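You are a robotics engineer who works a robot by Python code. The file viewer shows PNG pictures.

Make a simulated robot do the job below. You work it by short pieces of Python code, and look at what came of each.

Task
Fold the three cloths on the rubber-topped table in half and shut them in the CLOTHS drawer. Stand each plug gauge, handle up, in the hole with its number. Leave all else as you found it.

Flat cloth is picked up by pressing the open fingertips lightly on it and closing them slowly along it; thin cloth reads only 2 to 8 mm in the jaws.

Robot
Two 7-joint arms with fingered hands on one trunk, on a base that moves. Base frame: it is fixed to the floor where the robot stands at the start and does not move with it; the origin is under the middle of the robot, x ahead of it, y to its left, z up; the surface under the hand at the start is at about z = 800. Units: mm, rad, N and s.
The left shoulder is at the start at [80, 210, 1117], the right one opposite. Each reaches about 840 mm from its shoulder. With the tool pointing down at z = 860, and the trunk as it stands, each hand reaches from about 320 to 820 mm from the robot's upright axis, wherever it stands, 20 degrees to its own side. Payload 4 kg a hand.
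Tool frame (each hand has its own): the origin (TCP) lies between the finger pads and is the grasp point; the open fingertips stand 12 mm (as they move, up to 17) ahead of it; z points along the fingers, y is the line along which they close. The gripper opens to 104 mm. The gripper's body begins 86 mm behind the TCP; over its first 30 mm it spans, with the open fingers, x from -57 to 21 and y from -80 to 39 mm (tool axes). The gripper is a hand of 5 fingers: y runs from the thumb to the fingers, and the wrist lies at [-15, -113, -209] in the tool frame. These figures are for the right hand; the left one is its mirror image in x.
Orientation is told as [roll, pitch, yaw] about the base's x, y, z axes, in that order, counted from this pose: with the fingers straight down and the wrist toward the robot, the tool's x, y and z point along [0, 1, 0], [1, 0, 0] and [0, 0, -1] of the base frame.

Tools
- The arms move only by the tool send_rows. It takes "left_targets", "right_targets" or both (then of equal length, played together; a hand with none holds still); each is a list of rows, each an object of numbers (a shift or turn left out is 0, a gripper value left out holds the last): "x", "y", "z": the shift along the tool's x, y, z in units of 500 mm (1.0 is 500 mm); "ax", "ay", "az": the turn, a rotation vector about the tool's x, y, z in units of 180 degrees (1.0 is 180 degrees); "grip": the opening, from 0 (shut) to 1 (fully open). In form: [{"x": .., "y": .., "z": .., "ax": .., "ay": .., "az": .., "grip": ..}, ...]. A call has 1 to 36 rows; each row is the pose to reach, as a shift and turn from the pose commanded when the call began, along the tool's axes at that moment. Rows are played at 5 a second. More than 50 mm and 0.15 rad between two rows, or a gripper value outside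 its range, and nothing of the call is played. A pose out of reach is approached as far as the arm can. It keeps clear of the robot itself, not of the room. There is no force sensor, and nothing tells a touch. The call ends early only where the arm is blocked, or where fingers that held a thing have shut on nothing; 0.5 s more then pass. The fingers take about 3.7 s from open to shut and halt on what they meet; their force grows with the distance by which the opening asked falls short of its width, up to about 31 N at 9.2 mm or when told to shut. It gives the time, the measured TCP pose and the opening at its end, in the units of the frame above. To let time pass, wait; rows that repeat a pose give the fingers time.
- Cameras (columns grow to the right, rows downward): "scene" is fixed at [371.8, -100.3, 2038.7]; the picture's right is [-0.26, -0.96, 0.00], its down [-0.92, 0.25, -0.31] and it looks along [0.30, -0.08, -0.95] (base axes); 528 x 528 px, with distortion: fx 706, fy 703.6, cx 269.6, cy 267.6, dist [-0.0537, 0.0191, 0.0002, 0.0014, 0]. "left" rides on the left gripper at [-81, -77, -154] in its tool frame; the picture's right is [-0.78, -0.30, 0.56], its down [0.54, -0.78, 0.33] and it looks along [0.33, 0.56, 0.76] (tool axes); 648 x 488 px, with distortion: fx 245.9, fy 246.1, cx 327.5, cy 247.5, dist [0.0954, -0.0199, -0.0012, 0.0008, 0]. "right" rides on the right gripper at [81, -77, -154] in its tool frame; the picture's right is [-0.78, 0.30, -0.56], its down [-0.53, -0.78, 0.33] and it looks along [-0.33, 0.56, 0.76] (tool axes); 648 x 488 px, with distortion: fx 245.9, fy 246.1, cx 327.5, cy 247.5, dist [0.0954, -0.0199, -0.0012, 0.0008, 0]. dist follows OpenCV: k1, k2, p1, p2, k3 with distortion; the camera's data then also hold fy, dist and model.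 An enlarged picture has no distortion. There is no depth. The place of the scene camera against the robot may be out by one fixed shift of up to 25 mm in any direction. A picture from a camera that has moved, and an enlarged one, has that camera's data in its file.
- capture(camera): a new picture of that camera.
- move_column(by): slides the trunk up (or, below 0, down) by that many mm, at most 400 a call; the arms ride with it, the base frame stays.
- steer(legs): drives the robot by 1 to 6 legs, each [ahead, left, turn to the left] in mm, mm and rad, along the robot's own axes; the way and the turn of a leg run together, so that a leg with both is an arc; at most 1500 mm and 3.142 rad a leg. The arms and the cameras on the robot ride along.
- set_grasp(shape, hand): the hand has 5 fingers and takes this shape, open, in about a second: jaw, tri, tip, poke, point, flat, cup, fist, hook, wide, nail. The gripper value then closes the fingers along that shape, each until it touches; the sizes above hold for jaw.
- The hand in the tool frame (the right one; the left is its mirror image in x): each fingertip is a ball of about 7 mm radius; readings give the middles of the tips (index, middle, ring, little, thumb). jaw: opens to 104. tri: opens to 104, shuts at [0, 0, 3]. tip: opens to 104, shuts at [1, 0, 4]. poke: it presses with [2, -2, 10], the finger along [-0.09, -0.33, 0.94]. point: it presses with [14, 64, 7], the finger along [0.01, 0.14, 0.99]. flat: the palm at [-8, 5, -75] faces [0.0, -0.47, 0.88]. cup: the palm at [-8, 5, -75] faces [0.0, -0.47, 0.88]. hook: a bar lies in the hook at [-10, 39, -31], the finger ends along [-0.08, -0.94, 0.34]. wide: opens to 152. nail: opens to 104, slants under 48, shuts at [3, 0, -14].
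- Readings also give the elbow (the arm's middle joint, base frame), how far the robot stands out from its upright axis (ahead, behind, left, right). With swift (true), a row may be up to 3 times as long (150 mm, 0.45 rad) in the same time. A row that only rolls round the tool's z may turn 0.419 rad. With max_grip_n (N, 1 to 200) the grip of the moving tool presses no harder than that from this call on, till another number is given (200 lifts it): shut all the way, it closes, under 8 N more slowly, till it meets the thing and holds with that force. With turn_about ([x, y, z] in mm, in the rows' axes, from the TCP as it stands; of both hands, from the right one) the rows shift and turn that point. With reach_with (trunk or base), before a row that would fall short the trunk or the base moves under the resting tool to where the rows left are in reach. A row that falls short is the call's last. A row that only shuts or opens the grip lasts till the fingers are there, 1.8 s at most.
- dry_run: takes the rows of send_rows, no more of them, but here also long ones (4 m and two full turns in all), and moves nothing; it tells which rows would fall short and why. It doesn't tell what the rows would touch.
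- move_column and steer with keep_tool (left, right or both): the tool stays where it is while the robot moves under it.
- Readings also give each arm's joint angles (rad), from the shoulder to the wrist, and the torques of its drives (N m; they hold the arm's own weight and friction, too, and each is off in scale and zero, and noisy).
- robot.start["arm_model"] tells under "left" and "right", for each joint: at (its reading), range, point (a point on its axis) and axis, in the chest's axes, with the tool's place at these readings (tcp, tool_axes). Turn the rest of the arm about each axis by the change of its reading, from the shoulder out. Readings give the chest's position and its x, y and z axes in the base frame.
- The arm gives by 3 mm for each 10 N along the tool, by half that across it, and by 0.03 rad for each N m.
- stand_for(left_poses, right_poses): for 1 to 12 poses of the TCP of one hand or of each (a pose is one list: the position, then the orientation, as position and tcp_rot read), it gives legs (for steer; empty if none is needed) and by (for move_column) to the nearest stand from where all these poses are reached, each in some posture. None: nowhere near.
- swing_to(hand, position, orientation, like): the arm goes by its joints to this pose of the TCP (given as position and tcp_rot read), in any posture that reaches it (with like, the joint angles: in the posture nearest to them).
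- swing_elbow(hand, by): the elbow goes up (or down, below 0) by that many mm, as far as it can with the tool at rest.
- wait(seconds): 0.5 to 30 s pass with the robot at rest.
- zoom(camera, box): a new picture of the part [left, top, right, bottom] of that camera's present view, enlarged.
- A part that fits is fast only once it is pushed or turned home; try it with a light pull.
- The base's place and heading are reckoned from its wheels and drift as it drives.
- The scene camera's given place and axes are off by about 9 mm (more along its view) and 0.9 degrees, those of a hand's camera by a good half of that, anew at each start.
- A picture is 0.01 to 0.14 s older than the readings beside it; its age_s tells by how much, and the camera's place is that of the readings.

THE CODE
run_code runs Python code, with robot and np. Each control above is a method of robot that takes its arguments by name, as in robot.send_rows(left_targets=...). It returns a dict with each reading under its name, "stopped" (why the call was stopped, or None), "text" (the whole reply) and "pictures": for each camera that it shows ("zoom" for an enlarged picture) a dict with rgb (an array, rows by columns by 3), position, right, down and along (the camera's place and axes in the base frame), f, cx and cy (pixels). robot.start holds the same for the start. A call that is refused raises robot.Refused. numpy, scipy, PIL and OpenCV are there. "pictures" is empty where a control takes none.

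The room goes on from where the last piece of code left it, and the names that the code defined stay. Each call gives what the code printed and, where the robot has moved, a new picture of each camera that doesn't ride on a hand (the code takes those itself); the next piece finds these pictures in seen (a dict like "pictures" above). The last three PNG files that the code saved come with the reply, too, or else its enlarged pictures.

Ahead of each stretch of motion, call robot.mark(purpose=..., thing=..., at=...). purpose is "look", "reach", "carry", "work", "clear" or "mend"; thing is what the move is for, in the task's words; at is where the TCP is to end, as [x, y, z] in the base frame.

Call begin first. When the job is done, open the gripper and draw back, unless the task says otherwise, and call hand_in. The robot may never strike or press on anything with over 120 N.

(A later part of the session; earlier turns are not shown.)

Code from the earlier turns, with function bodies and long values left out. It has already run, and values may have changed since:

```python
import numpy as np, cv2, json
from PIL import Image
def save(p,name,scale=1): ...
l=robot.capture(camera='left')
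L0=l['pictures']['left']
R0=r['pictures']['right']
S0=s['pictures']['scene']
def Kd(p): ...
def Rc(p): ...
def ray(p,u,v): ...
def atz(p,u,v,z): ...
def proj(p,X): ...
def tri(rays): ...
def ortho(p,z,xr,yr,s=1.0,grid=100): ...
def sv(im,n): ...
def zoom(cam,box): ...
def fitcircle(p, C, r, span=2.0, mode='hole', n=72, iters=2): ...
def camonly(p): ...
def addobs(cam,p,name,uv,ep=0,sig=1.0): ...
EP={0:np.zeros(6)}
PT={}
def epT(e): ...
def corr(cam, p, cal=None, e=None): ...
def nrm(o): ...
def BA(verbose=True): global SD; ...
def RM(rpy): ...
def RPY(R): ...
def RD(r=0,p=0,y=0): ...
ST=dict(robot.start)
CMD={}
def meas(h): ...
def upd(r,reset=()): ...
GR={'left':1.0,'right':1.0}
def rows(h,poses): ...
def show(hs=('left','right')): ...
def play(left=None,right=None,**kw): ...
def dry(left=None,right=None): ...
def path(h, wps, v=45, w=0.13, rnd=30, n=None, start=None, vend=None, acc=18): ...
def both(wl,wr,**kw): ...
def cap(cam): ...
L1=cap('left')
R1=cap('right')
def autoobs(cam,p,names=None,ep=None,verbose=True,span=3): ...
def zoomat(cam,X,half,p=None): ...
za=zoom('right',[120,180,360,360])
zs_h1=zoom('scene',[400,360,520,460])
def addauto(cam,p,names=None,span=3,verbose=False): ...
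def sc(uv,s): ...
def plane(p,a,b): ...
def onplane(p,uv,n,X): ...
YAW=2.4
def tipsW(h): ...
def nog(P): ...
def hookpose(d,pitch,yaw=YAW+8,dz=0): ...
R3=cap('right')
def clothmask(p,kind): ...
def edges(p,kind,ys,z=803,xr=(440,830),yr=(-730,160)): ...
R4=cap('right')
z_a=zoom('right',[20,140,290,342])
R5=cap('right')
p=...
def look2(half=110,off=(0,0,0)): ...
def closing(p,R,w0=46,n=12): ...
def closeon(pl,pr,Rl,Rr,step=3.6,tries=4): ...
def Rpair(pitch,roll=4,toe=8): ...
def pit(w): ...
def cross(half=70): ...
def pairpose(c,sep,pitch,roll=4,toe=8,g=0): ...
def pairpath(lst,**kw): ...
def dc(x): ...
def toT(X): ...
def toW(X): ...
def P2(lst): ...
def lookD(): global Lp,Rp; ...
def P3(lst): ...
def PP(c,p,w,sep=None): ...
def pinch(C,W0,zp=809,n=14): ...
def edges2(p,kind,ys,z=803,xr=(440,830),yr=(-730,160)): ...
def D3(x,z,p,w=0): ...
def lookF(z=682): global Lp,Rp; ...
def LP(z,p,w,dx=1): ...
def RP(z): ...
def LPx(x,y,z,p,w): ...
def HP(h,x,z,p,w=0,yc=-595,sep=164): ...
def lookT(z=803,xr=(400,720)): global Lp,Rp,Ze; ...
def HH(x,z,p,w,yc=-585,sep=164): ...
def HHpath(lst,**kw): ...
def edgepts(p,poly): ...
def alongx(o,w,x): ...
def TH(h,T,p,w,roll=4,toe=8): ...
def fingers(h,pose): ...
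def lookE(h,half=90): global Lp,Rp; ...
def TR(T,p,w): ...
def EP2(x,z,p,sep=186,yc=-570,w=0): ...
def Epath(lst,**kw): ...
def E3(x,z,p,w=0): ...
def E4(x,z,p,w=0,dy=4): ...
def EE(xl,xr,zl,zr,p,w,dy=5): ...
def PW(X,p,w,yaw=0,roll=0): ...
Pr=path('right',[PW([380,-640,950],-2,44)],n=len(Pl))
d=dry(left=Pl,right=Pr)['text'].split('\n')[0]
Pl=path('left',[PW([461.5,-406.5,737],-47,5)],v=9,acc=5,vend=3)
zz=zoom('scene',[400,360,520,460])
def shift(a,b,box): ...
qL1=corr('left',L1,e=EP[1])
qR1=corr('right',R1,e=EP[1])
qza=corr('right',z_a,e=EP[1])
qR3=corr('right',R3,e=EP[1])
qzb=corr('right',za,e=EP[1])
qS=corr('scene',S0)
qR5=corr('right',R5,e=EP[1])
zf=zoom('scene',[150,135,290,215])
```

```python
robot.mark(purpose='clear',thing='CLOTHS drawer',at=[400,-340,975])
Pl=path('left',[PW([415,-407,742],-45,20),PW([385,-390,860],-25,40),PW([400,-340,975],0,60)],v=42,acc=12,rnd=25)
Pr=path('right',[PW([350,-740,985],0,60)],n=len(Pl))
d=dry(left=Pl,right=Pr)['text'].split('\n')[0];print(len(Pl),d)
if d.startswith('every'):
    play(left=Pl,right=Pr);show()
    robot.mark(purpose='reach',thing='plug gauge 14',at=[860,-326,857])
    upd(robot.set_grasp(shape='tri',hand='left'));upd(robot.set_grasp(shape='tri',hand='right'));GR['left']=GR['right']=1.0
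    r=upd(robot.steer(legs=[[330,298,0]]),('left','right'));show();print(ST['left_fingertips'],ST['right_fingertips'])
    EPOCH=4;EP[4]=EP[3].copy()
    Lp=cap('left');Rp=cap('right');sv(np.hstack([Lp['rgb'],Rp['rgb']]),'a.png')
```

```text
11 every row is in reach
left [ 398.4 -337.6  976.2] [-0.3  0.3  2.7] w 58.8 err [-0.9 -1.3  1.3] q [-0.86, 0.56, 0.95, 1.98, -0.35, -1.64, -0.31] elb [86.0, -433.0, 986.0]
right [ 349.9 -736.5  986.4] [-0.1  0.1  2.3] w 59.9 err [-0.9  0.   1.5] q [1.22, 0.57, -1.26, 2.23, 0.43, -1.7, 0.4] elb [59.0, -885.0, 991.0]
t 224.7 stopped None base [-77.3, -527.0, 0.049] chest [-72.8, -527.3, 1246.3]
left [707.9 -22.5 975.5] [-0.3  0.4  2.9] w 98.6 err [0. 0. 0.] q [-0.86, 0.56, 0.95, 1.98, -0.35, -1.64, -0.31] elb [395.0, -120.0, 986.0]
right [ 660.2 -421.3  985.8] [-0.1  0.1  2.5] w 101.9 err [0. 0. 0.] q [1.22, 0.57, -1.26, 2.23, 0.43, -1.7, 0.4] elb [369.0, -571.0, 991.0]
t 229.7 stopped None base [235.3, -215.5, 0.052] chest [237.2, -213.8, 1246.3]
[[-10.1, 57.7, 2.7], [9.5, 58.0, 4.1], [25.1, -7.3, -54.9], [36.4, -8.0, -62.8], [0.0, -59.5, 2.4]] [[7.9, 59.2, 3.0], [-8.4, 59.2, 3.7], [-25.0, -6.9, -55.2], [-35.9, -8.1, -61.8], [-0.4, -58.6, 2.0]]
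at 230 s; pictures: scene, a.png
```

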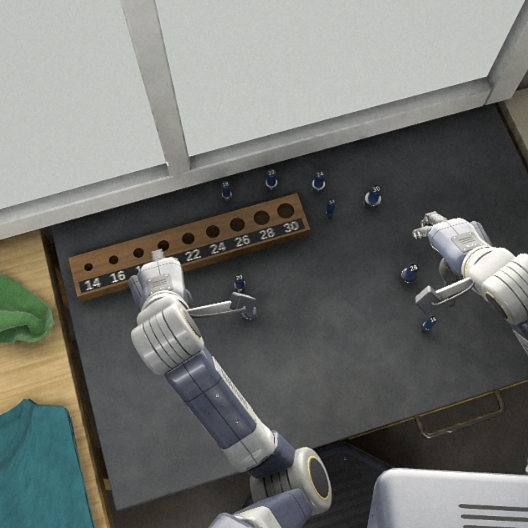

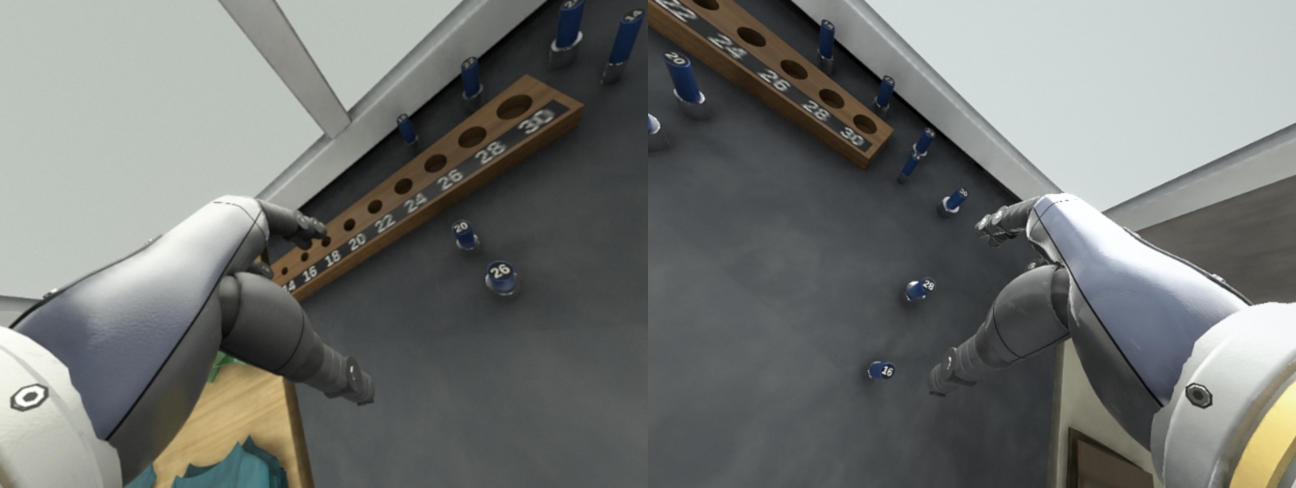

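```python
GN=list(range(14,31,2));HN=['h%d'%n for n in GN]
S4=cap('scene')
for n in GN:
    z=zoomat('scene',PT['g%d'%n],44,S4);o=autoobs('scene',z,['g%d'%n],span=2.5)
views=[('left',[340,120,480,225]),('left',[440,55,600,175]),('left',[260,190,380,280]),('left',[420,200,540,300]),('right',[40,0,200,120]),('right',[150,60,290,165]),('right',[250,110,340,230]),('right',[200,265,330,390]),('right',[0,35,100,110])]
ims=[]
for cam,b in views:
    z=zoom(cam,b);ims.append(cv2.resize(z['rgb'],(432,325)));print(cam,[(k,(atz(corr(cam,z,e=EP[4]),*uv,PT[k][2])-PT[k])[:2].round(1).tolist()) for k,uv,s_ in autoobs(cam,z,span=7,verbose=False)])
    globals().setdefault('V4',[]).append((cam,z))
sv(np.vstack([np.hstack(ims[i:i+3]) for i in (0,3,6)]),'a.png')
```

```text
scene g14 [-0.1  0.2] 12.12 0.81 True
scene g16 [-0.   0.1] 12.85 0.93 True
scene g18 [-0.1  0.3] 13.61 0.82 True
scene g20 [-0.1 -0.1] 14.41 1.0 True
scene g22 [-0.  0.] 15.12 0.83 True
scene g24 [-0.3  0. ] 15.88 0.92 True
scene g26 [-1.4  0.5] 17.91 0.4 False
scene g28 [0.  0.1] 17.4 1.0 True
scene g30 [-0.  -0.1] 18.14 1.0 True
left [('h22', [-5.9, 1.1]), ('h24', [-5.6, 1.2]), ('h26', [-5.3, 1.2]), ('h28', [-5.0, 1.2])]
left [('g22', [-4.2, 1.3]), ('h28', [-5.0, 1.2]), ('h30', [-4.7, 1.2])]
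left [('h14', [-7.0, 0.9]), ('h16', [-6.7, 1.0]), ('h18', [-6.4, 1.0]), ('h20', [-6.1, 1.1])]
left [('g20', [-5.5, 0.7]), ('g26', [-5.4, 0.6])]
right [('g18', [-4.6, 1.8]), ('h24', [-5.2, 0.7]), ('h26', [-5.0, 0.8]), ('h28', [-4.8, 0.8])]
right [('g14', [-3.8, 0.9]), ('g22', [-4.0, 1.5]), ('g24', [-4.5, 0.9]), ('h28', [-4.7, 0.8]), ('h30', [-4.5, 0.8])]
right [('g14', [-3.7, 1.0]), ('g24', [-4.4, 0.9]), ('g30', [-3.5, 0.6])]
right [('g16', [-3.7, -0.3]), ('g28', [-3.6, 0.1])]
right [('g20', [-4.9, 0.6])]
at 230 s; pictures: a.png
```

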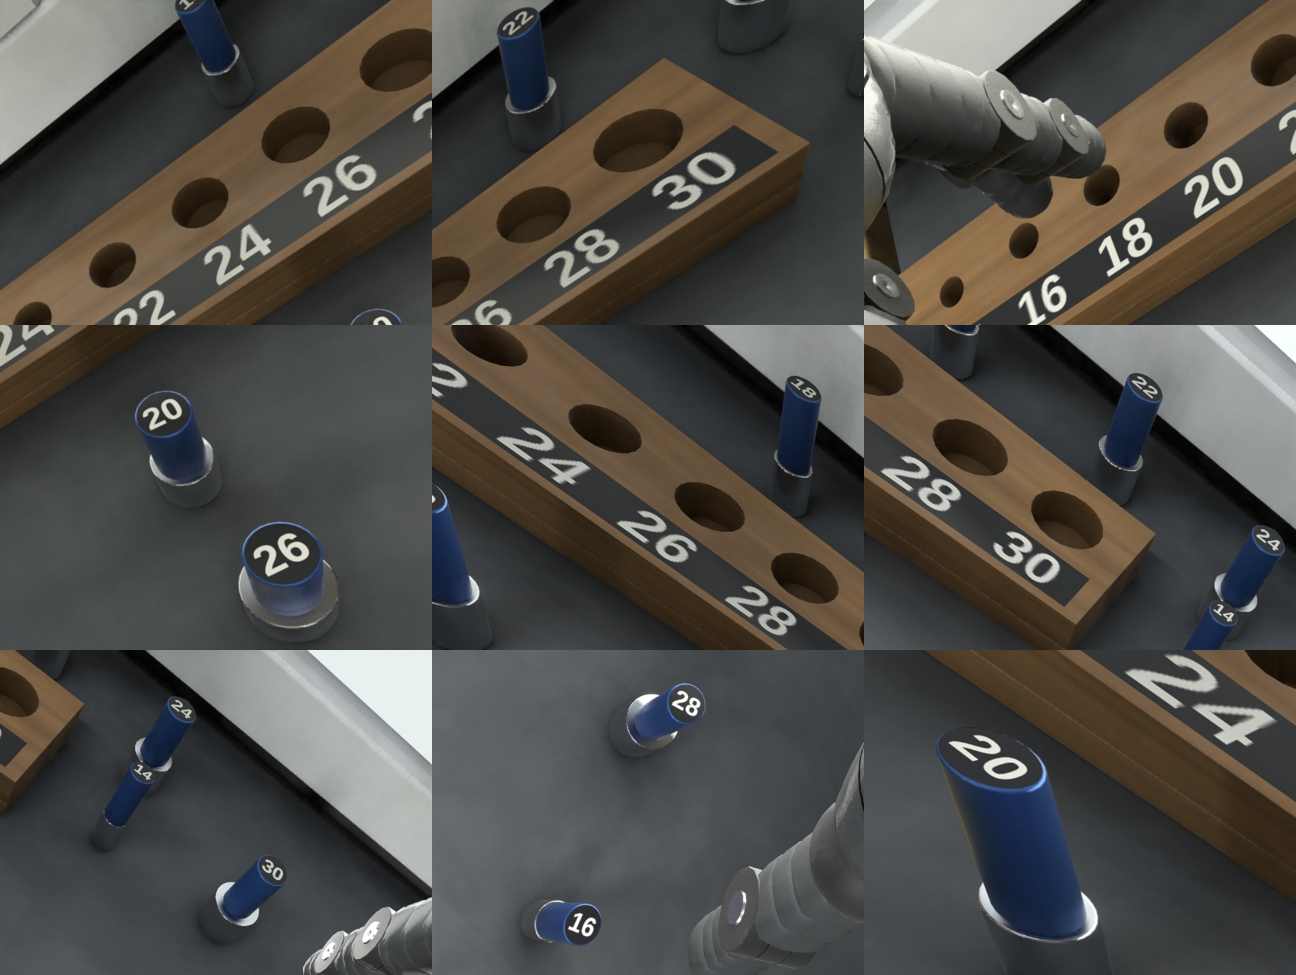

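```python
import inspect
for cam,z in V4:
    print(cam)
    addauto(cam,z,span=7)
BA()
print(EP[4])
for k in sorted(PT): print(k,np.round(PT[k],1))
```

```text
left
left
left
left
right
right
right
right
right
rms mm 0.39 worst [('left', 'dBL', 1, np.float64(3.0)), ('left', 'pFL', 1, np.float64(1.7)), ('right', 'bNRb', 1, np.float64(1.4)), ('right', 'bNR', 0, np.float64(1.3)), ('right', 'bNRb', 0, np.float64(1.0))]
scene [-20.2   5.3  25.5] [-1.03, 0.04, 0.49] sd [3.4 3.7 1. ]
left [-0.   0.6  8.5] [0.15, 0.6, -0.4] sd [1.2 1.1 0.9]
right [0.8 0.7 1.1] [-0.08, -0.38, -0.2] sd [1.3 1.1 0.7]
ep 1 [-0.2 -0.6 -0.1] [0.01, 0.01, -0.02]
ep 2 [ 1.9 -3.6 -0.2] [0.0, 0.01, -0.27]
ep 3 [ 1.5 -4.1  0.1] [-0.0, -0.0, -0.24]
ep 4 [ 5.9 -3.9  0.2] [0.02, -0.0, -0.51]
[ 5.9 -3.9  0.2  0.  -0.  -0. ]
bFL [886.8 153.9 832.3]
bFR [ 904.8 -275.4  832.3]
bNL [811.1 150.8 832.3]
bNR [ 829.5 -278.7  832.3]
bNRb [ 829.8 -278.1  801.1]
dBL [ 466.4 -259.7  663.5]
eNL [ 497.8 -455.4  802.5]
g14 [ 857.8 -325.2  866.6]
g16 [ 605.7 -428.1  866.6]
g18 [ 939.3 -150.2  866.5]
g20 [ 761.4 -131.1  866.6]
g22 [ 941.2 -236.4  866.5]
g24 [ 915.6 -319.9  866.8]
g26 [ 708.7 -134.4  866.9]
g28 [ 701.5 -425.6  866.7]
g30 [ 861.4 -409.   866.5]
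h14 [860.3 122.1 832.3]
h16 [862.2  76.1 832.3]
h18 [864.2  30.1 832.3]
h20 [866.2 -15.8 832.3]
h22 [868.1 -61.8 832.3]
h24 [ 870.1 -107.8  832.3]
h26 [ 872.  -153.7  832.3]
h28 [ 874.  -199.7  832.3]
h30 [ 876.  -245.6  832.3]
lab1 [ 470.3 -394.3  759.5]
lab2 [ 470.7 -394.4  726.1]
lab3 [ 476.8 -544.2  759.6]
lab4 [ 476.6 -543.9  727.9]
pFL [ 787.6 -154.9  803.7]
pFR [ 794.9 -407.3  808.6]
pNR [ 492.7 -412.8  805. ]
yFR [ 782.8 -113.1  801.5]
at 230 s; pictures: none, as the robot has not moved
```

```python
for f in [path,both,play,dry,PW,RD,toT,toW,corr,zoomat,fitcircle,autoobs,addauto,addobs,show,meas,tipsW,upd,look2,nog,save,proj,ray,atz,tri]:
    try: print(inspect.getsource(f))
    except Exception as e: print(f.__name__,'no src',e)
p=cap('scene'); save(p,'scene',2)
l=cap('left'); save(l,'left',1.5)
r=cap('right'); save(r,'right',1.5)
```

```text
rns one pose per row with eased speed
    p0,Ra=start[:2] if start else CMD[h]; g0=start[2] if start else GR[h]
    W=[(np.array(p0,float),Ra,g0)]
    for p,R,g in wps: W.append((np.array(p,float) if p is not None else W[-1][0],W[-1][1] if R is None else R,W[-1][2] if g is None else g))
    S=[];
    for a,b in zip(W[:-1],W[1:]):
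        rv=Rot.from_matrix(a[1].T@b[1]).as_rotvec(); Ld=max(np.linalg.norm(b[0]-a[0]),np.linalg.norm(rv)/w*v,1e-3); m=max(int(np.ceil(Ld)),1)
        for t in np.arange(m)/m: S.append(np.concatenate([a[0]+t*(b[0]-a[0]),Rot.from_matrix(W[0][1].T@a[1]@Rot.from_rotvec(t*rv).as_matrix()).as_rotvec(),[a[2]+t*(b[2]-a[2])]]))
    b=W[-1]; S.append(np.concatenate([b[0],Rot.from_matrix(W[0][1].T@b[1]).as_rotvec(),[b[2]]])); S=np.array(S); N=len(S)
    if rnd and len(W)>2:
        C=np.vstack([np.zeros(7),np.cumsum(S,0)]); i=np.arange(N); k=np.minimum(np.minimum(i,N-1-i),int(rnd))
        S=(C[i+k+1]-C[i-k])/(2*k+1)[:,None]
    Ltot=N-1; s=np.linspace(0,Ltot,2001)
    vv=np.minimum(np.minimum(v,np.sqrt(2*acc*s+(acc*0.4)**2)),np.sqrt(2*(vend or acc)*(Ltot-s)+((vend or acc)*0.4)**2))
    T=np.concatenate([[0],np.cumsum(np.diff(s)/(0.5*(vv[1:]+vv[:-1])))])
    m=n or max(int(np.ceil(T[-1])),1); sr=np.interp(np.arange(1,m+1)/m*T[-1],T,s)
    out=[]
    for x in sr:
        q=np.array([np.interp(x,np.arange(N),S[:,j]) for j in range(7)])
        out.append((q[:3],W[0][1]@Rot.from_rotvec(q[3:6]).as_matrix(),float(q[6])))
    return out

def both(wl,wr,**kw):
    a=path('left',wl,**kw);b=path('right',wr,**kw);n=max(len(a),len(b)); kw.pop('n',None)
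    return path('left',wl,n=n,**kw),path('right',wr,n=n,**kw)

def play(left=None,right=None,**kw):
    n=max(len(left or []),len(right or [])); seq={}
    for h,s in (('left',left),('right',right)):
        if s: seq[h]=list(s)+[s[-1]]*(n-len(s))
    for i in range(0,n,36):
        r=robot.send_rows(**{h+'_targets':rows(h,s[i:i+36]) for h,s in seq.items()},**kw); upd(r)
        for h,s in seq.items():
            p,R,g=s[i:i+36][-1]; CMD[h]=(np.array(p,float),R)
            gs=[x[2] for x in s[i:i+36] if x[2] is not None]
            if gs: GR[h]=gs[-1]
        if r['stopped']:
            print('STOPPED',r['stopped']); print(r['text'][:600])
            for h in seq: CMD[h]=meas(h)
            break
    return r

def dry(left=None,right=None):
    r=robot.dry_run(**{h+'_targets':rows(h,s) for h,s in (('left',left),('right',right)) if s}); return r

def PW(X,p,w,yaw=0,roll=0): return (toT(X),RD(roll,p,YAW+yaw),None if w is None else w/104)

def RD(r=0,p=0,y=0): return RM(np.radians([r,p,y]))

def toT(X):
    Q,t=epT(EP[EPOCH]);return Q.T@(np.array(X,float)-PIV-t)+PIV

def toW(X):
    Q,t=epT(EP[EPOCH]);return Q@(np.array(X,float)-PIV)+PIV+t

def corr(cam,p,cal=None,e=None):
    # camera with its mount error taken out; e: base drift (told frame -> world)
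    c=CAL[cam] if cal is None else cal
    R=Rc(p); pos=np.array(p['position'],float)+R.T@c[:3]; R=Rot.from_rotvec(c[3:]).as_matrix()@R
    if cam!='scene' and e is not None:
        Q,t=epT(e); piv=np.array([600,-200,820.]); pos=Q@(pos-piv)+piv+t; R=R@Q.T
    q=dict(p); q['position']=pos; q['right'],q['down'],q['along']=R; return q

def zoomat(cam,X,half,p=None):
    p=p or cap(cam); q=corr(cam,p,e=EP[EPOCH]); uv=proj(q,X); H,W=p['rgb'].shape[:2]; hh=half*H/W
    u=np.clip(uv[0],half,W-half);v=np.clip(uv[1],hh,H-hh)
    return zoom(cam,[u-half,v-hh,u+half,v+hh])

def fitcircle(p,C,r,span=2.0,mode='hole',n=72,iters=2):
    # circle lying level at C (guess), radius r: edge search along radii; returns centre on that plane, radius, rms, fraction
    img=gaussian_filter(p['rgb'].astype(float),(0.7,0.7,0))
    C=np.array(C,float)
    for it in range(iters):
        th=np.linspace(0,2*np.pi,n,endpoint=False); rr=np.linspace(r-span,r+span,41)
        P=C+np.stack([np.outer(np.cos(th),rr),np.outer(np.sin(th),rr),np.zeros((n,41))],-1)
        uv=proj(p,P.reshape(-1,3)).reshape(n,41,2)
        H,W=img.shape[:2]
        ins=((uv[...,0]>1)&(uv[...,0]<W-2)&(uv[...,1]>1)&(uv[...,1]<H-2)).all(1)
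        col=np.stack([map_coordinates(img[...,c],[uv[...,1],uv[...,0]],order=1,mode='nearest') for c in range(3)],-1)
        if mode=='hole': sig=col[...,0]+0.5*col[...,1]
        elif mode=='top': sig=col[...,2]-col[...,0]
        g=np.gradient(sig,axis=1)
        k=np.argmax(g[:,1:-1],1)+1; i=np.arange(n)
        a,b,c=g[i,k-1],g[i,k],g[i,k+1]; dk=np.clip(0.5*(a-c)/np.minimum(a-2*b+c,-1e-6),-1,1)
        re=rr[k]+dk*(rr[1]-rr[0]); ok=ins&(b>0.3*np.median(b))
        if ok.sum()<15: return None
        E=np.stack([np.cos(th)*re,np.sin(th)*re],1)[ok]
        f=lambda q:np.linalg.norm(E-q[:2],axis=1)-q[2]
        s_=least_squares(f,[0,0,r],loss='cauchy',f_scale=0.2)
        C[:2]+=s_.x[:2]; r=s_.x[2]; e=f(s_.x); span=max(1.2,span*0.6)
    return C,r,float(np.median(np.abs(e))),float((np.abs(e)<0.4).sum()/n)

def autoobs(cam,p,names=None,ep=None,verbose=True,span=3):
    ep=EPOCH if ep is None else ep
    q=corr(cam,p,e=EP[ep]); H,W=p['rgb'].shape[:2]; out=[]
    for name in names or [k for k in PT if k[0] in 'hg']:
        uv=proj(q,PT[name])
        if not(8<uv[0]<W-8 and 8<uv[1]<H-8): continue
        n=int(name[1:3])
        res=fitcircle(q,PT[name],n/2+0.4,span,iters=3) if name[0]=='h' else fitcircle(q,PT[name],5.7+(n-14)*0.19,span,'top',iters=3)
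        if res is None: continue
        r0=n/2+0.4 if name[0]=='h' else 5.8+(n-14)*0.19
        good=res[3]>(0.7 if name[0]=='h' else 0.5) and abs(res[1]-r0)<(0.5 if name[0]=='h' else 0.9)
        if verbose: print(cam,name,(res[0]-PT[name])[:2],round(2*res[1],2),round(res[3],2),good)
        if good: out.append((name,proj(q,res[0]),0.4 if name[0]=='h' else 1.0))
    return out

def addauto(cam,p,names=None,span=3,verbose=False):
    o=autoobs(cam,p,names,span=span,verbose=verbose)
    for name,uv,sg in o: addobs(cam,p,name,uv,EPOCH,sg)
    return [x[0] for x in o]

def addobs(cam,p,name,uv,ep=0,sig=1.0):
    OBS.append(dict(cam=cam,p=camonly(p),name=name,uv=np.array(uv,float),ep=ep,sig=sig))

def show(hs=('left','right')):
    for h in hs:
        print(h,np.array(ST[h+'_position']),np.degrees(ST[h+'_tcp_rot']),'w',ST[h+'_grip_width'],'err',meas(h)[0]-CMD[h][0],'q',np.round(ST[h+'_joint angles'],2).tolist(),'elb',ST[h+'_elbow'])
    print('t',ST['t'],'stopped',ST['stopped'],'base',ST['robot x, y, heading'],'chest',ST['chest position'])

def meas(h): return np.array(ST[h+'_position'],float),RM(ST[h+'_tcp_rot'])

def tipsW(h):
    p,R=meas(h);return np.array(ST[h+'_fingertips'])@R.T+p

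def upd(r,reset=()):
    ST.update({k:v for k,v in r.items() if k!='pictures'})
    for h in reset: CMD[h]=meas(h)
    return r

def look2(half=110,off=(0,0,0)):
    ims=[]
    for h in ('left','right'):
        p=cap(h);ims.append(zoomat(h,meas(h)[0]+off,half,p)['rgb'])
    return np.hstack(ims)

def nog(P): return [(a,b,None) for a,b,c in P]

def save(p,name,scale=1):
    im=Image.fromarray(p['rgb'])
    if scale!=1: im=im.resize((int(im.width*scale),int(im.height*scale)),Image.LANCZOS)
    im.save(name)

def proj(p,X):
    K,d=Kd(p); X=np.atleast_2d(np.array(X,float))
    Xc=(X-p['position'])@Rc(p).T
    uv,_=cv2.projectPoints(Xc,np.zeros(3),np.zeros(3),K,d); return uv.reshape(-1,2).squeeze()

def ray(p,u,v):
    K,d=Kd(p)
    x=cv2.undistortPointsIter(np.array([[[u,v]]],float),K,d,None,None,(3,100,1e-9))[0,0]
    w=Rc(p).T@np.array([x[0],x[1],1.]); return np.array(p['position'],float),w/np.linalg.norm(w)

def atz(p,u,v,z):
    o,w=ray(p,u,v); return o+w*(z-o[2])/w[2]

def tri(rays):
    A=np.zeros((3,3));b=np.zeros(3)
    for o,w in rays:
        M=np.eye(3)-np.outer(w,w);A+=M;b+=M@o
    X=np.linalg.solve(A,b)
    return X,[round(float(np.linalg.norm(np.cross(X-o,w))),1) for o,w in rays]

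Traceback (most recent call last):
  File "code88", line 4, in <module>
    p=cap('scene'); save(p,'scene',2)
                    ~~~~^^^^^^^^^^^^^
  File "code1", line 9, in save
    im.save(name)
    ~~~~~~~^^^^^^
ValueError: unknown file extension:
at 230 s; pictures: none, as the robot has not moved
```

```python
p=cap('scene'); save(p,'scene.png',2)
l=cap('left'); save(l,'left.png',1.5)
r=cap('right'); save(r,'right.png',1.5)
show()
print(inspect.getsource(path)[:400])
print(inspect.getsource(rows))
```

```text
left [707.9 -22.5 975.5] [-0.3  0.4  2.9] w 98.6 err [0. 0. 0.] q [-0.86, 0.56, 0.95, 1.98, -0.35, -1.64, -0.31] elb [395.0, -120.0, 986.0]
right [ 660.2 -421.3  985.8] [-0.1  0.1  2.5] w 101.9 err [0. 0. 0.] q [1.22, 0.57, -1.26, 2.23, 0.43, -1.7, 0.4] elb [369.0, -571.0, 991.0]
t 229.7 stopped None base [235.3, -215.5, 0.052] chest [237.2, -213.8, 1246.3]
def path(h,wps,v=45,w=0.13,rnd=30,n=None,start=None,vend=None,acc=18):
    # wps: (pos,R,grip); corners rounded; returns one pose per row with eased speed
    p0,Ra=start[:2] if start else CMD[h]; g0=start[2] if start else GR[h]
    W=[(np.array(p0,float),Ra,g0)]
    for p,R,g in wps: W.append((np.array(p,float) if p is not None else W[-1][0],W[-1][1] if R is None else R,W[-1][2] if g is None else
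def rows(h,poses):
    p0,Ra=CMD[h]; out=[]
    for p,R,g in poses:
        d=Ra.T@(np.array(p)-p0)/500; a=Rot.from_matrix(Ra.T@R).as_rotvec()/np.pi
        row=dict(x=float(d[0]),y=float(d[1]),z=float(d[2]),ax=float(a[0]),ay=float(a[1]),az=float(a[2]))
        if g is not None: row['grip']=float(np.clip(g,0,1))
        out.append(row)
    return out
at 230 s; pictures: scene.png, left.png, right.png
```

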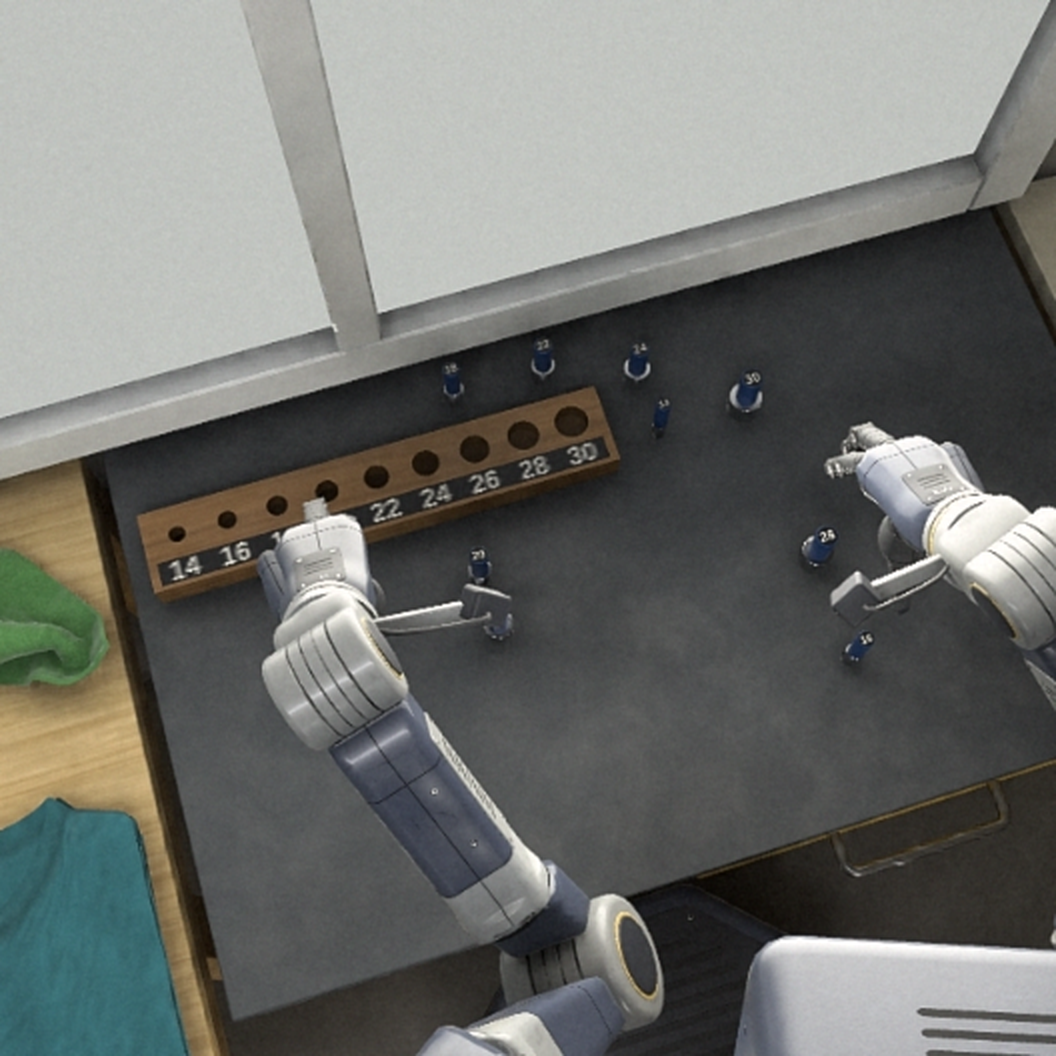

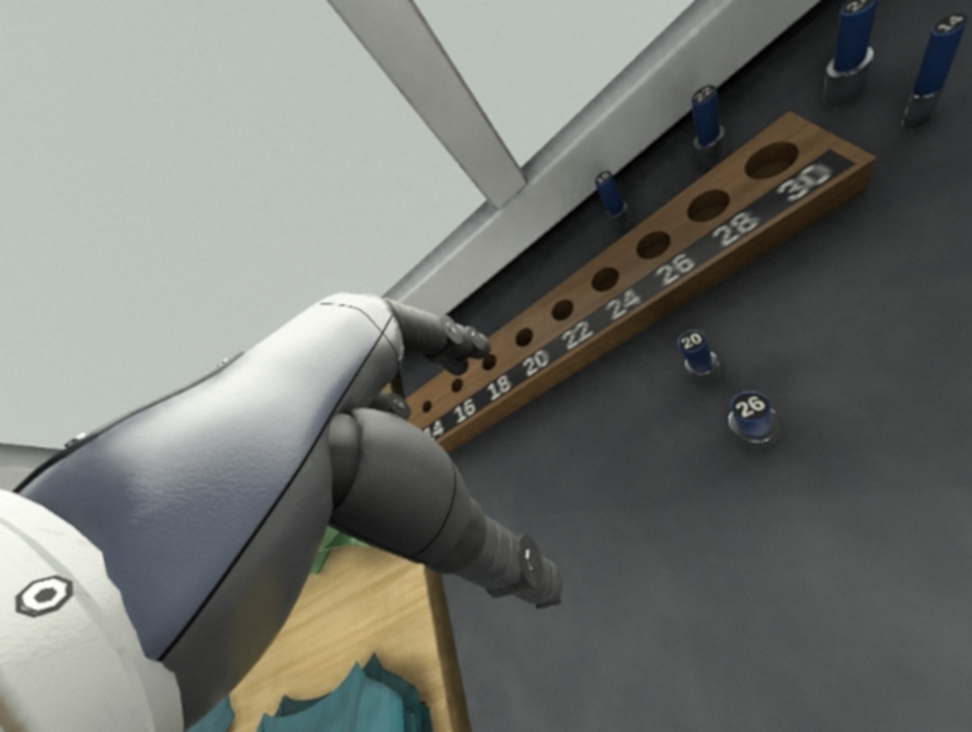

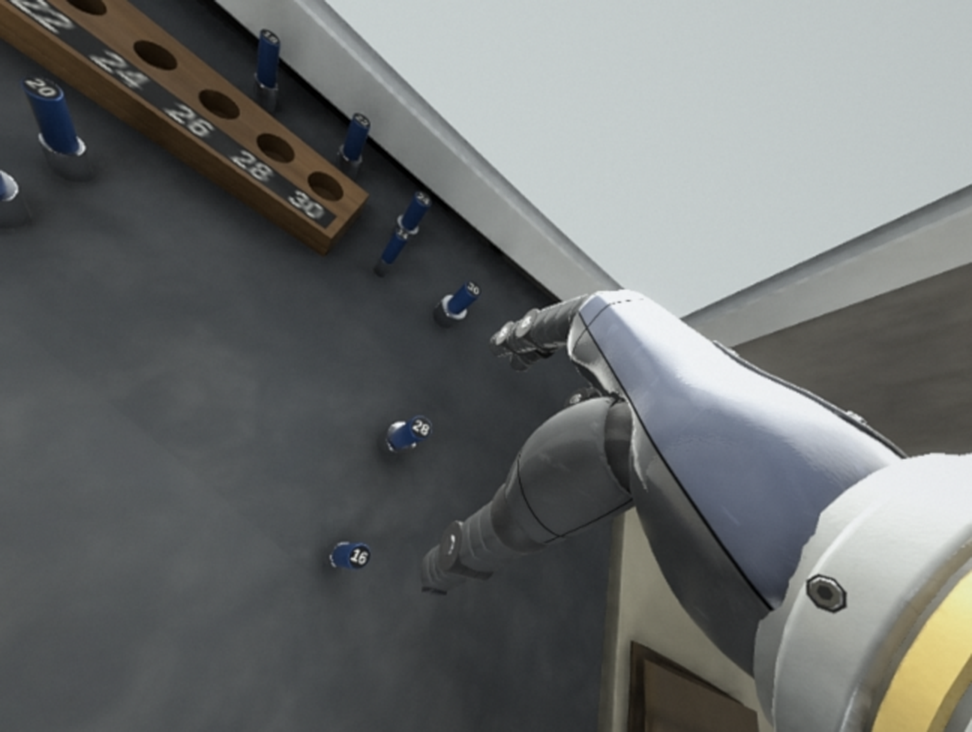

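```python
ZT=866.6; ZB=832.3
def GP(n,z): return np.array([PT['g%d'%n][0],PT['g%d'%n][1],z])
def HP(n,z): return np.array([PT['h%d'%n][0],PT['h%d'%n][1],z])
for h,n,pg,yg,yh in [('left',14,0,-20,-5),('left',18,-12,-5,-5),('left',20,0,-10,-5),('left',16,0,-35,-5),('left',22,-8,-10,-5),('right',22,-8,5,15),('right',24,0,0,15),('right',26,0,15,15),('right',28,0,0,10),('right',30,0,0,5)]:
    W=[PW(GP(n,900),pg,30,yg),PW(GP(n,857),pg,30,yg),PW(GP(n,930),pg,30,yg),PW(HP(n,930),pg,30,yh),PW(HP(n,868),pg,30,yh)]
    print(h,n,dry(**{h:W})['text'][:300])
```

```text
left 14 every row is in reach
left fingertips at the last pose, as now bent (base frame): [[908.0, 116.0, 865.0], [909.0, 134.0, 864.0], [845.0, 153.0, 923.0], [844.0, 164.0, 930.0], [792.0, 131.0, 866.0]]
left 18 every row is in reach
left fingertips at the last pose, as now bent (base frame): [[912.0, 25.0, 878.0], [913.0, 43.0, 877.0], [838.0, 62.0, 921.0], [836.0, 73.0, 927.0], [798.0, 39.0, 854.0]]
left 20 every row is in reach
left fingertips at the last pose, as now bent (base frame): [[915.0, -21.0, 866.0], [916.0, -3.0, 865.0], [852.0, 16.0, 923.0], [851.0, 27.0, 930.0], [799.0, -7.0, 866.0]]
left 16 every row is in reach
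left fingertips at the last pose, as now bent (base frame): [[911.0, 70.0, 865.0], [912.0, 88.0, 864.0], [847.0, 107.0, 923.0], [847.0, 119.0, 930.0], [794.0, 85.0, 866.0]]
left 22 every row is in reach
left fingertips at the last pose, as now bent (base frame): [[918.0, -67.0, 874.0], [919.0, -49.0, 873.0], [847.0, -30.0, 922.0], [845.0, -19.0, 929.0], [802.0, -53.0, 858.0]]
right 22 every row is in reach
right fingertips at the last pose, as now bent (base frame): [[915.0, -31.0, 873.0], [920.0, -47.0, 872.0], [854.0, -85.0, 921.0], [856.0, -96.0, 928.0], [805.0, -74.0, 858.0]]
right 24 every row is in reach
right fingertips at the last pose, as now bent (base frame): [[917.0, -77.0, 865.0], [922.0, -93.0, 864.0], [864.0, -128.0, 923.0], [866.0, -139.0, 930.0], [807.0, -120.0, 866.0]]
right 26 every row is in reach
right fingertips at the last pose, as now bent (base frame): [[919.0, -123.0, 865.0], [924.0, -138.0, 864.0], [866.0, -174.0, 923.0], [869.0, -185.0, 930.0], [809.0, -166.0, 866.0]]
right 28 every row is in reach
right fingertips at the last pose, as now bent (base frame): [[924.0, -174.0, 865.0], [927.0, -190.0, 864.0], [866.0, -220.0, 923.0], [868.0, -231.0, 930.0], [810.0, -207.0, 866.0]]
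right 30 every row is in reach
right fingertips at the last pose, as now bent (base frame): [[928.0, -225.0, 865.0], [930.0, -241.0, 864.0], [866.0, -266.0, 923.0], [867.0, -277.0, 930.0], [812.0, -248.0, 866.0]]
at 230 s; pictures: scene
```

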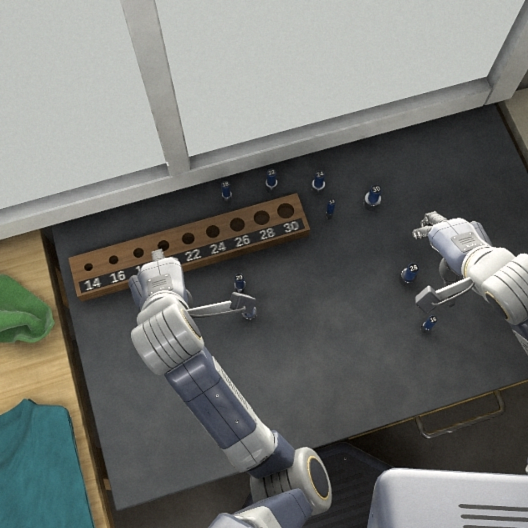

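```python
robot.mark(purpose='reach',thing='plug gauge 14',at=toT(GP(14,857)).tolist())
wl=[PW(GP(14,935)+[-15,15,0],0,34,-20),PW(GP(14,884),0,30,-20)]
wr=[PW([690,-590,975],0,40,0)]
L=path('left',wl,v=40,rnd=35); R_=path('right',wr,n=len(L))
print(len(L),dry(left=L,right=R_)['text'][:200])
play(left=L,right=R_); show()
print(ST['left_fingertips'])
l=cap('left'); save(l,'left.png',1.5)
z=zoomat('left',GP(14,845),75,l); save(z,'z.png')
print(z['rgb'].shape)
autoobs('left',z,['g14'])
```

```text
11 every row is in reach
left fingertips at the last pose, as now bent (base frame): [[905.0, -345.0, 882.0], [910.0, -328.0, 881.0], [853.0, -293.0, 940.0], [855.0, -282.0, 947.0], [796.0, -301.0, 883.0
left [ 851.8 -319.6  884.6] [  0.2   0.  -17.7] w 29.1 err [-1.2 -0.5  0.8] q [-0.84, 0.96, 0.66, 0.78, -0.56, -0.98, 0.04] elb [461.0, -178.0, 1062.0]
right [ 686.8 -585.9  975.2] [-0.1  0.1  2.4] w 40.3 err [-0.7 -0.6  0.3] q [1.5, 0.69, -1.06, 1.91, 0.78, -1.51, -0.08] elb [329.0, -603.0, 1009.0]
t 232.9 stopped None base [235.4, -215.4, 0.05] chest [237.2, -215.5, 1246.5]
[[-9.3, 21.8, 3.3], [8.7, 20.7, 3.2], [25.1, -7.3, -54.9], [36.4, -8.0, -62.8], [0.0, -22.8, 3.1]]
(488, 648, 3)
left g14 [-0.3 -0.3] 12.3 0.72 True
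at 233 s; pictures: scene, left.png, z.png
```

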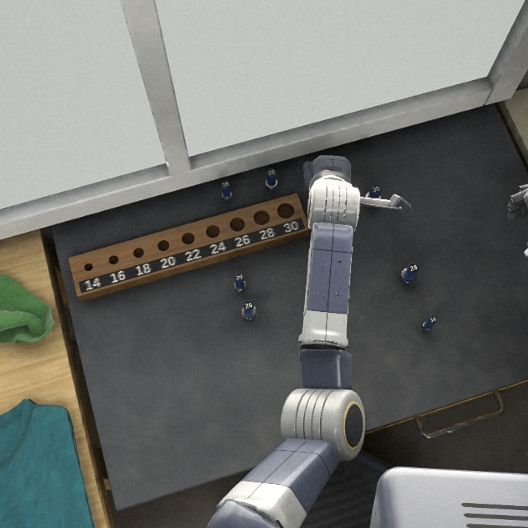

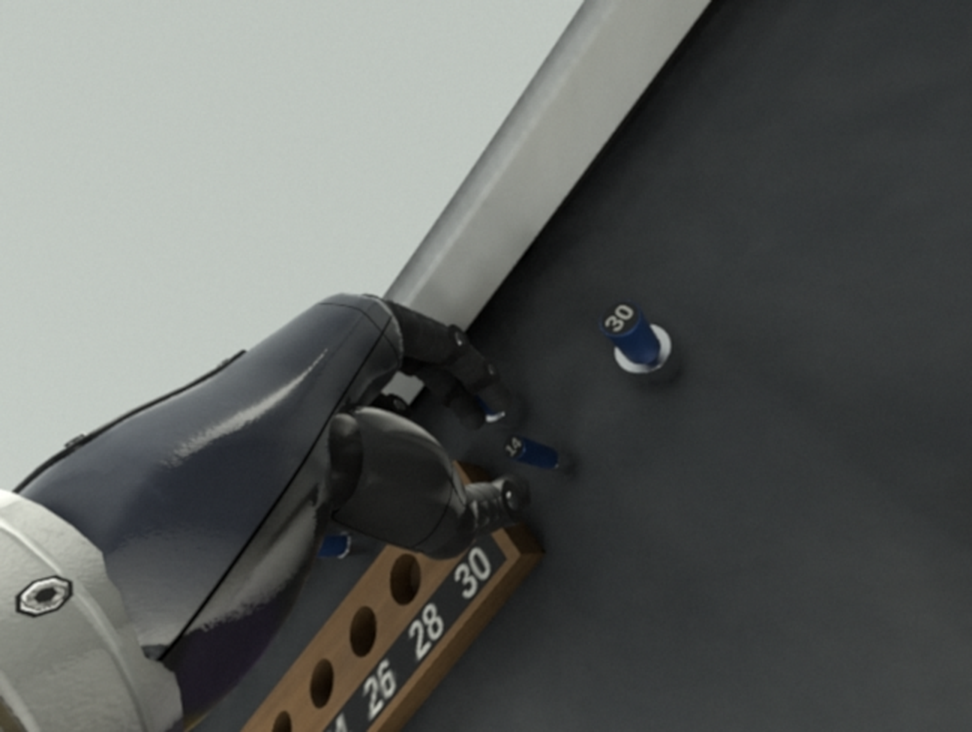

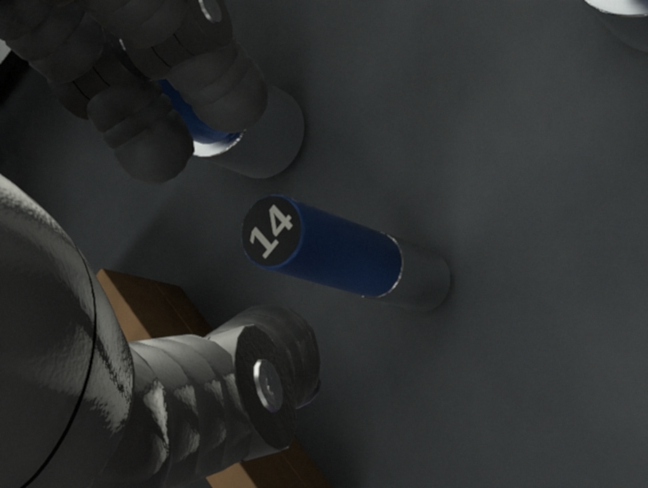

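```python
from PIL import ImageDraw
def circ(C,r,a=(0,0,1),n=90):
    a=np.array(a,float);a/=np.linalg.norm(a);u=np.cross([0,1,0],a);u/=np.linalg.norm(u);v=np.cross(a,u);t=np.linspace(0,2*np.pi,n)
    return np.array(C,float)+r*(np.outer(np.cos(t),u)+np.outer(np.sin(t),v))
def over(cam,z,circs,gain=1.0,s=2,gam=0.6,dots=True):
    q=corr(cam,z,e=EP[EPOCH]); a=(np.clip(z['rgb']/255*gain,0,1)**gam*255).astype(np.uint8)
    im=Image.fromarray(a).resize((a.shape[1]*s,a.shape[0]*s),Image.BICUBIC); d=ImageDraw.Draw(im)
    for P,col in circs:
        uv=(proj(q,P)+0.5)*s-0.5
        for u,v in uv[::2]: d.ellipse([u-0.8,v-0.8,u+0.8,v+0.8],fill=col)
    return im
z=zoomat('left',GP(14,835),54,l)
c=PT['g14'][:2]+[-0.3,-0.3]
over('left',z,[(circ([*c,ZT],6.2),'red'),(circ([*c,826.6],7),'yellow'),(circ([*c,800.8],7),'lime')],gain=2).save('z.png')
```

```text
at 233 s; pictures: z.png
```

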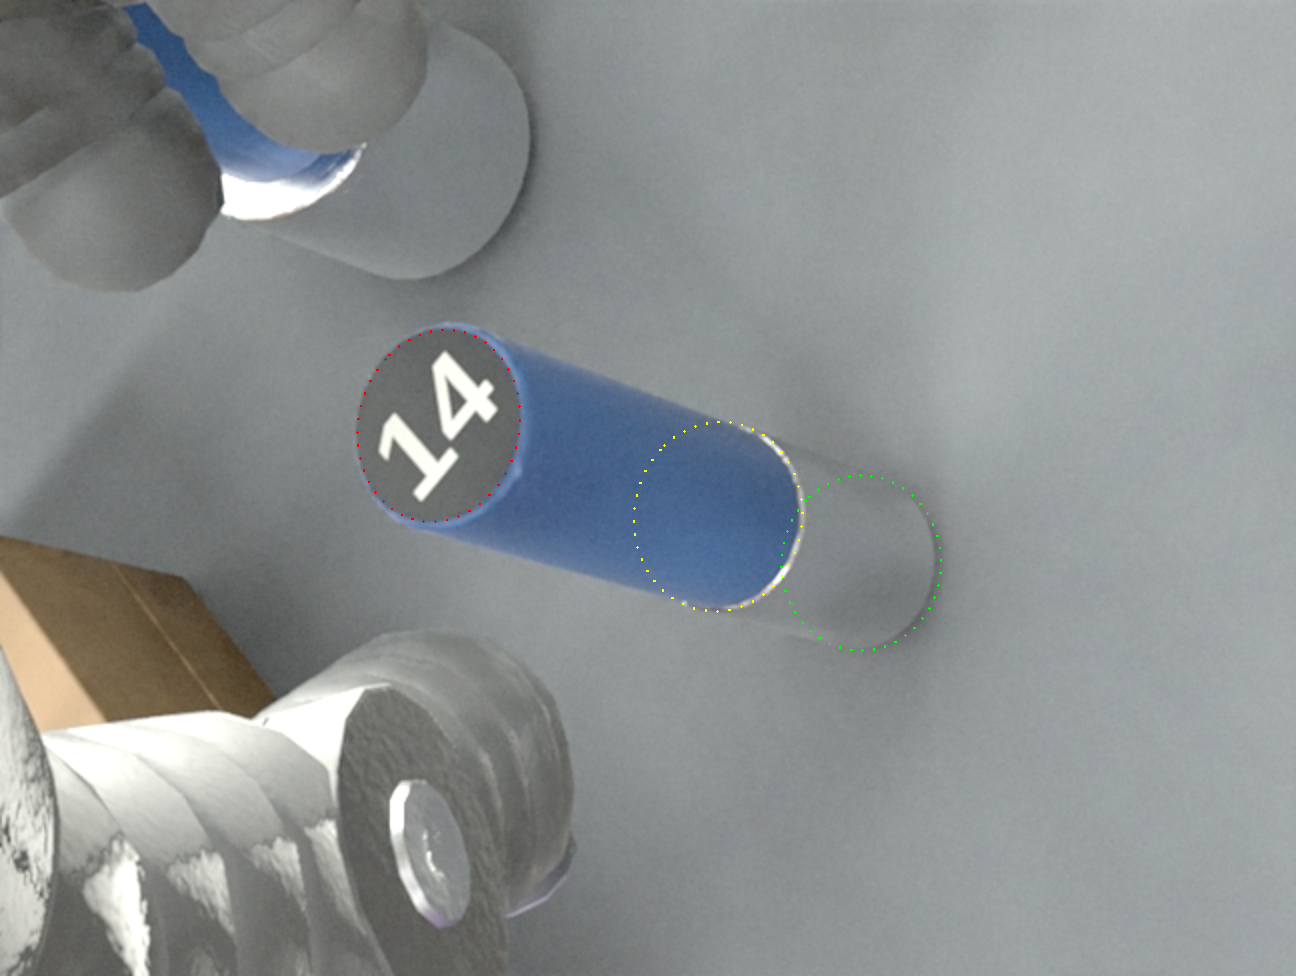

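```python
def rh(n): return 6.2+(n-14)*0.19+0.4
def goff(n):
    d=rh(n)+7; return (d-np.sqrt(d*d-81))/2-0.75
def grasp_pose(n,c,zt,p,w,yaw,h):
    # TCP so that the handle axis passes the three tips' common centre
    R=RD(0,p,YAW+yaw); X=toT([c[0],c[1],zt]); sx=-0.3 if h=='left' else 0.3
    return (X-R@np.array([sx,goff(n),3.2]),R,w/104)
def intool(h,Xw):
    p,R=meas(h); return R.T@(toT(Xw)-p)
P=grasp_pose(14,c,855.5,0,30,-20,'left')
e=meas('left')[0]-CMD['left'][0]
L=path('left',[(P[0]-0.7*e*[1,1,0],P[1],None)],v=14,acc=8)
play(left=nog(L)); show(['left'])
print('want',goff(14),'is',intool('left',[*c,855.5]))
l=cap('left'); z=zoomat('left',GP(14,835),60,l)
autoobs('left',z,['g14'])
over('left',z,[(circ([*c,ZT],6.2),'red'),(circ([*c,826.4],7),'yellow'),(circ([*c,800.8],7),'lime')],gain=2).save('z.png')
```

```text
left [ 851.5 -318.8  858.9] [  0.2   0.  -17.7] w 29.4 err [-1.3 -0.4  0.4] q [-0.83, 0.94, 0.65, 0.73, -0.56, -0.91, 0.07] elb [461.0, -172.0, 1057.0]
t 233.9 stopped None base [235.4, -215.4, 0.05] chest [237.3, -215.5, 1246.5]
want 0.9519611613876453 is [-0.2  1.3  3.6]
left g14 [-0.4 -0.2] 12.38 0.69 True
at 234 s; pictures: scene, z.png
```

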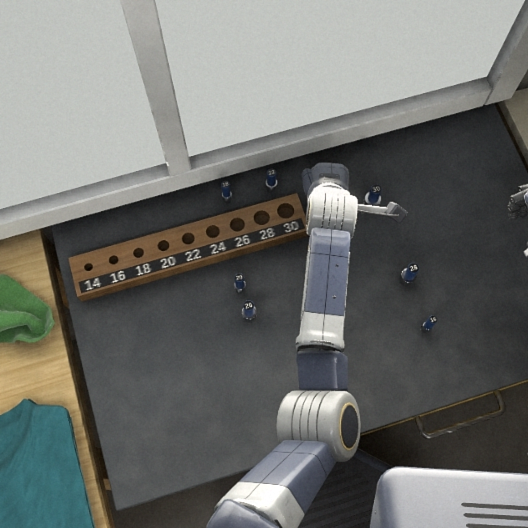

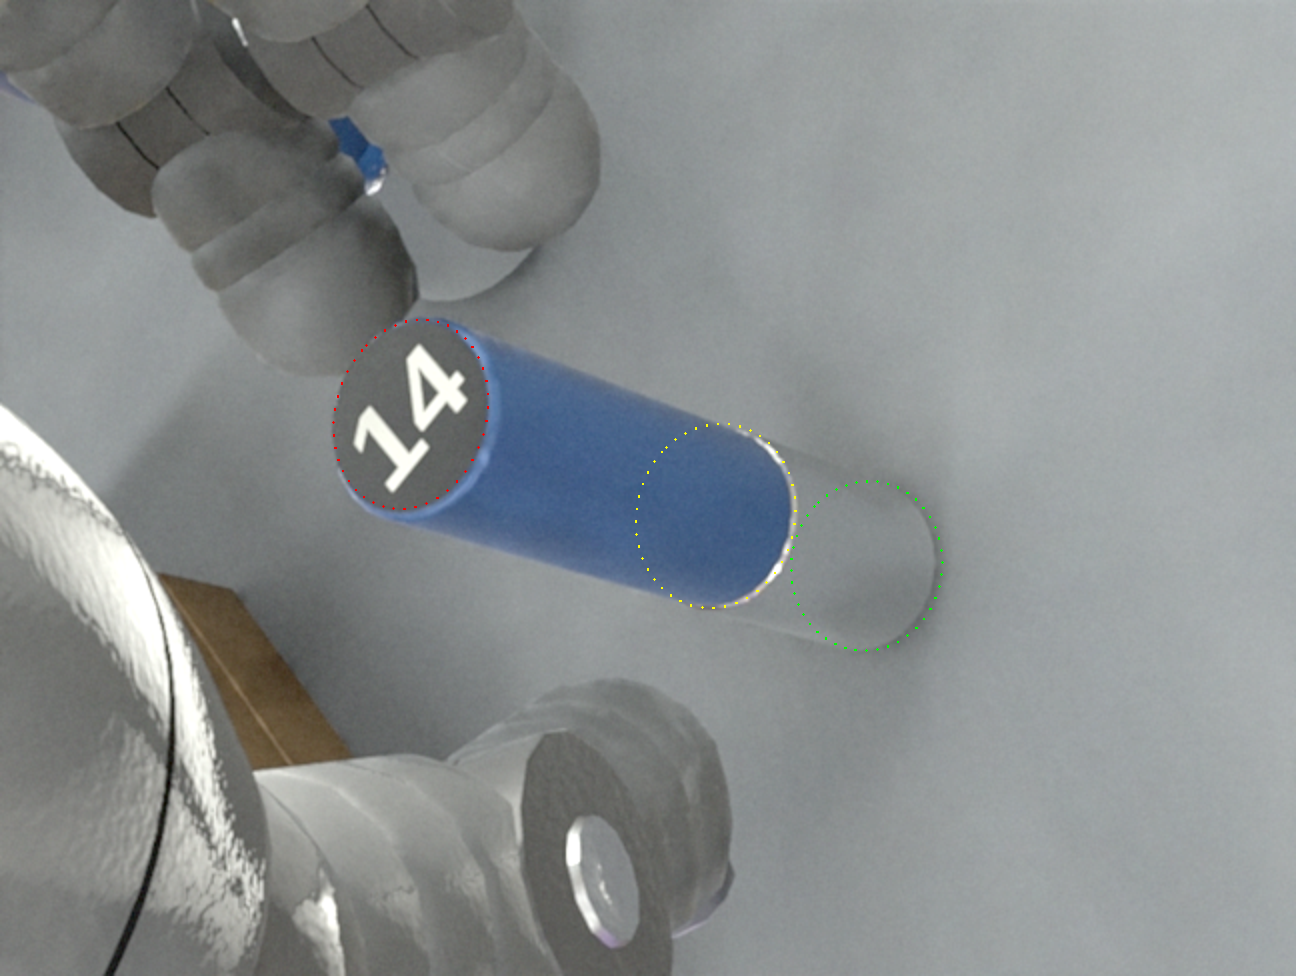

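```python
def setgrip(h,w,**kw):
    return play(**{h:[(CMD[h][0],CMD[h][1],w/104)]},**kw)
r=setgrip('left',0,max_grip_n=10); show(['left']); print(ST['left_fingertips']); print(r['text'][:400])
l=cap('left'); z=zoomat('left',GP(14,835),60,l)
autoobs('left',z,['g14'])
over('left',z,[(circ([*c,ZT],6.2),'red'),(circ([*c,826.4],7),'yellow'),(circ([*c,800.8],7),'lime')],gain=2).save('z.png')
```

```text
left [ 851.5 -318.8  859.1] [  0.2   0.  -17.7] w 6.2 err [-1.3 -0.4  0.6] q [-0.83, 0.94, 0.65, 0.73, -0.56, -0.91, 0.07] elb [461.0, -172.0, 1057.0]
t 235.8 stopped None base [235.4, -215.4, 0.05] chest [237.3, -215.5, 1246.5]
[[-8.9, 10.3, 4.5], [9.3, 10.5, 3.1], [25.0, -7.3, -60.5], [35.9, -8.0, -66.7], [-0.3, -9.6, 3.0]]
t: 235.8
left_position: [851.5, -318.8, 859.1]
left_tcp_rot: [0.003, 0.0, -0.309]
left_grip_width: 6.2
left_shape: tri
left_fingertips: [[-8.9, 10.3, 4.5], [9.3, 10.5, 3.1], [25.0, -7.3, -60.5], [35.9, -8.0, -66.7], [-0.3, -9.6, 3.0]]
left_joint angles: [-0.829, 0.939, 0.654, 0.728, -0.557, -0.909, 0.066]
left_joint torques: [0.57, 14.95, -1.92, 6.29, 0.06, 0.9, 0.12]
left_elbow: [461.0, -172.0, 1
left g14 [1.7 0.1] 12.51 0.61 True
at 236 s; pictures: scene, z.png
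```

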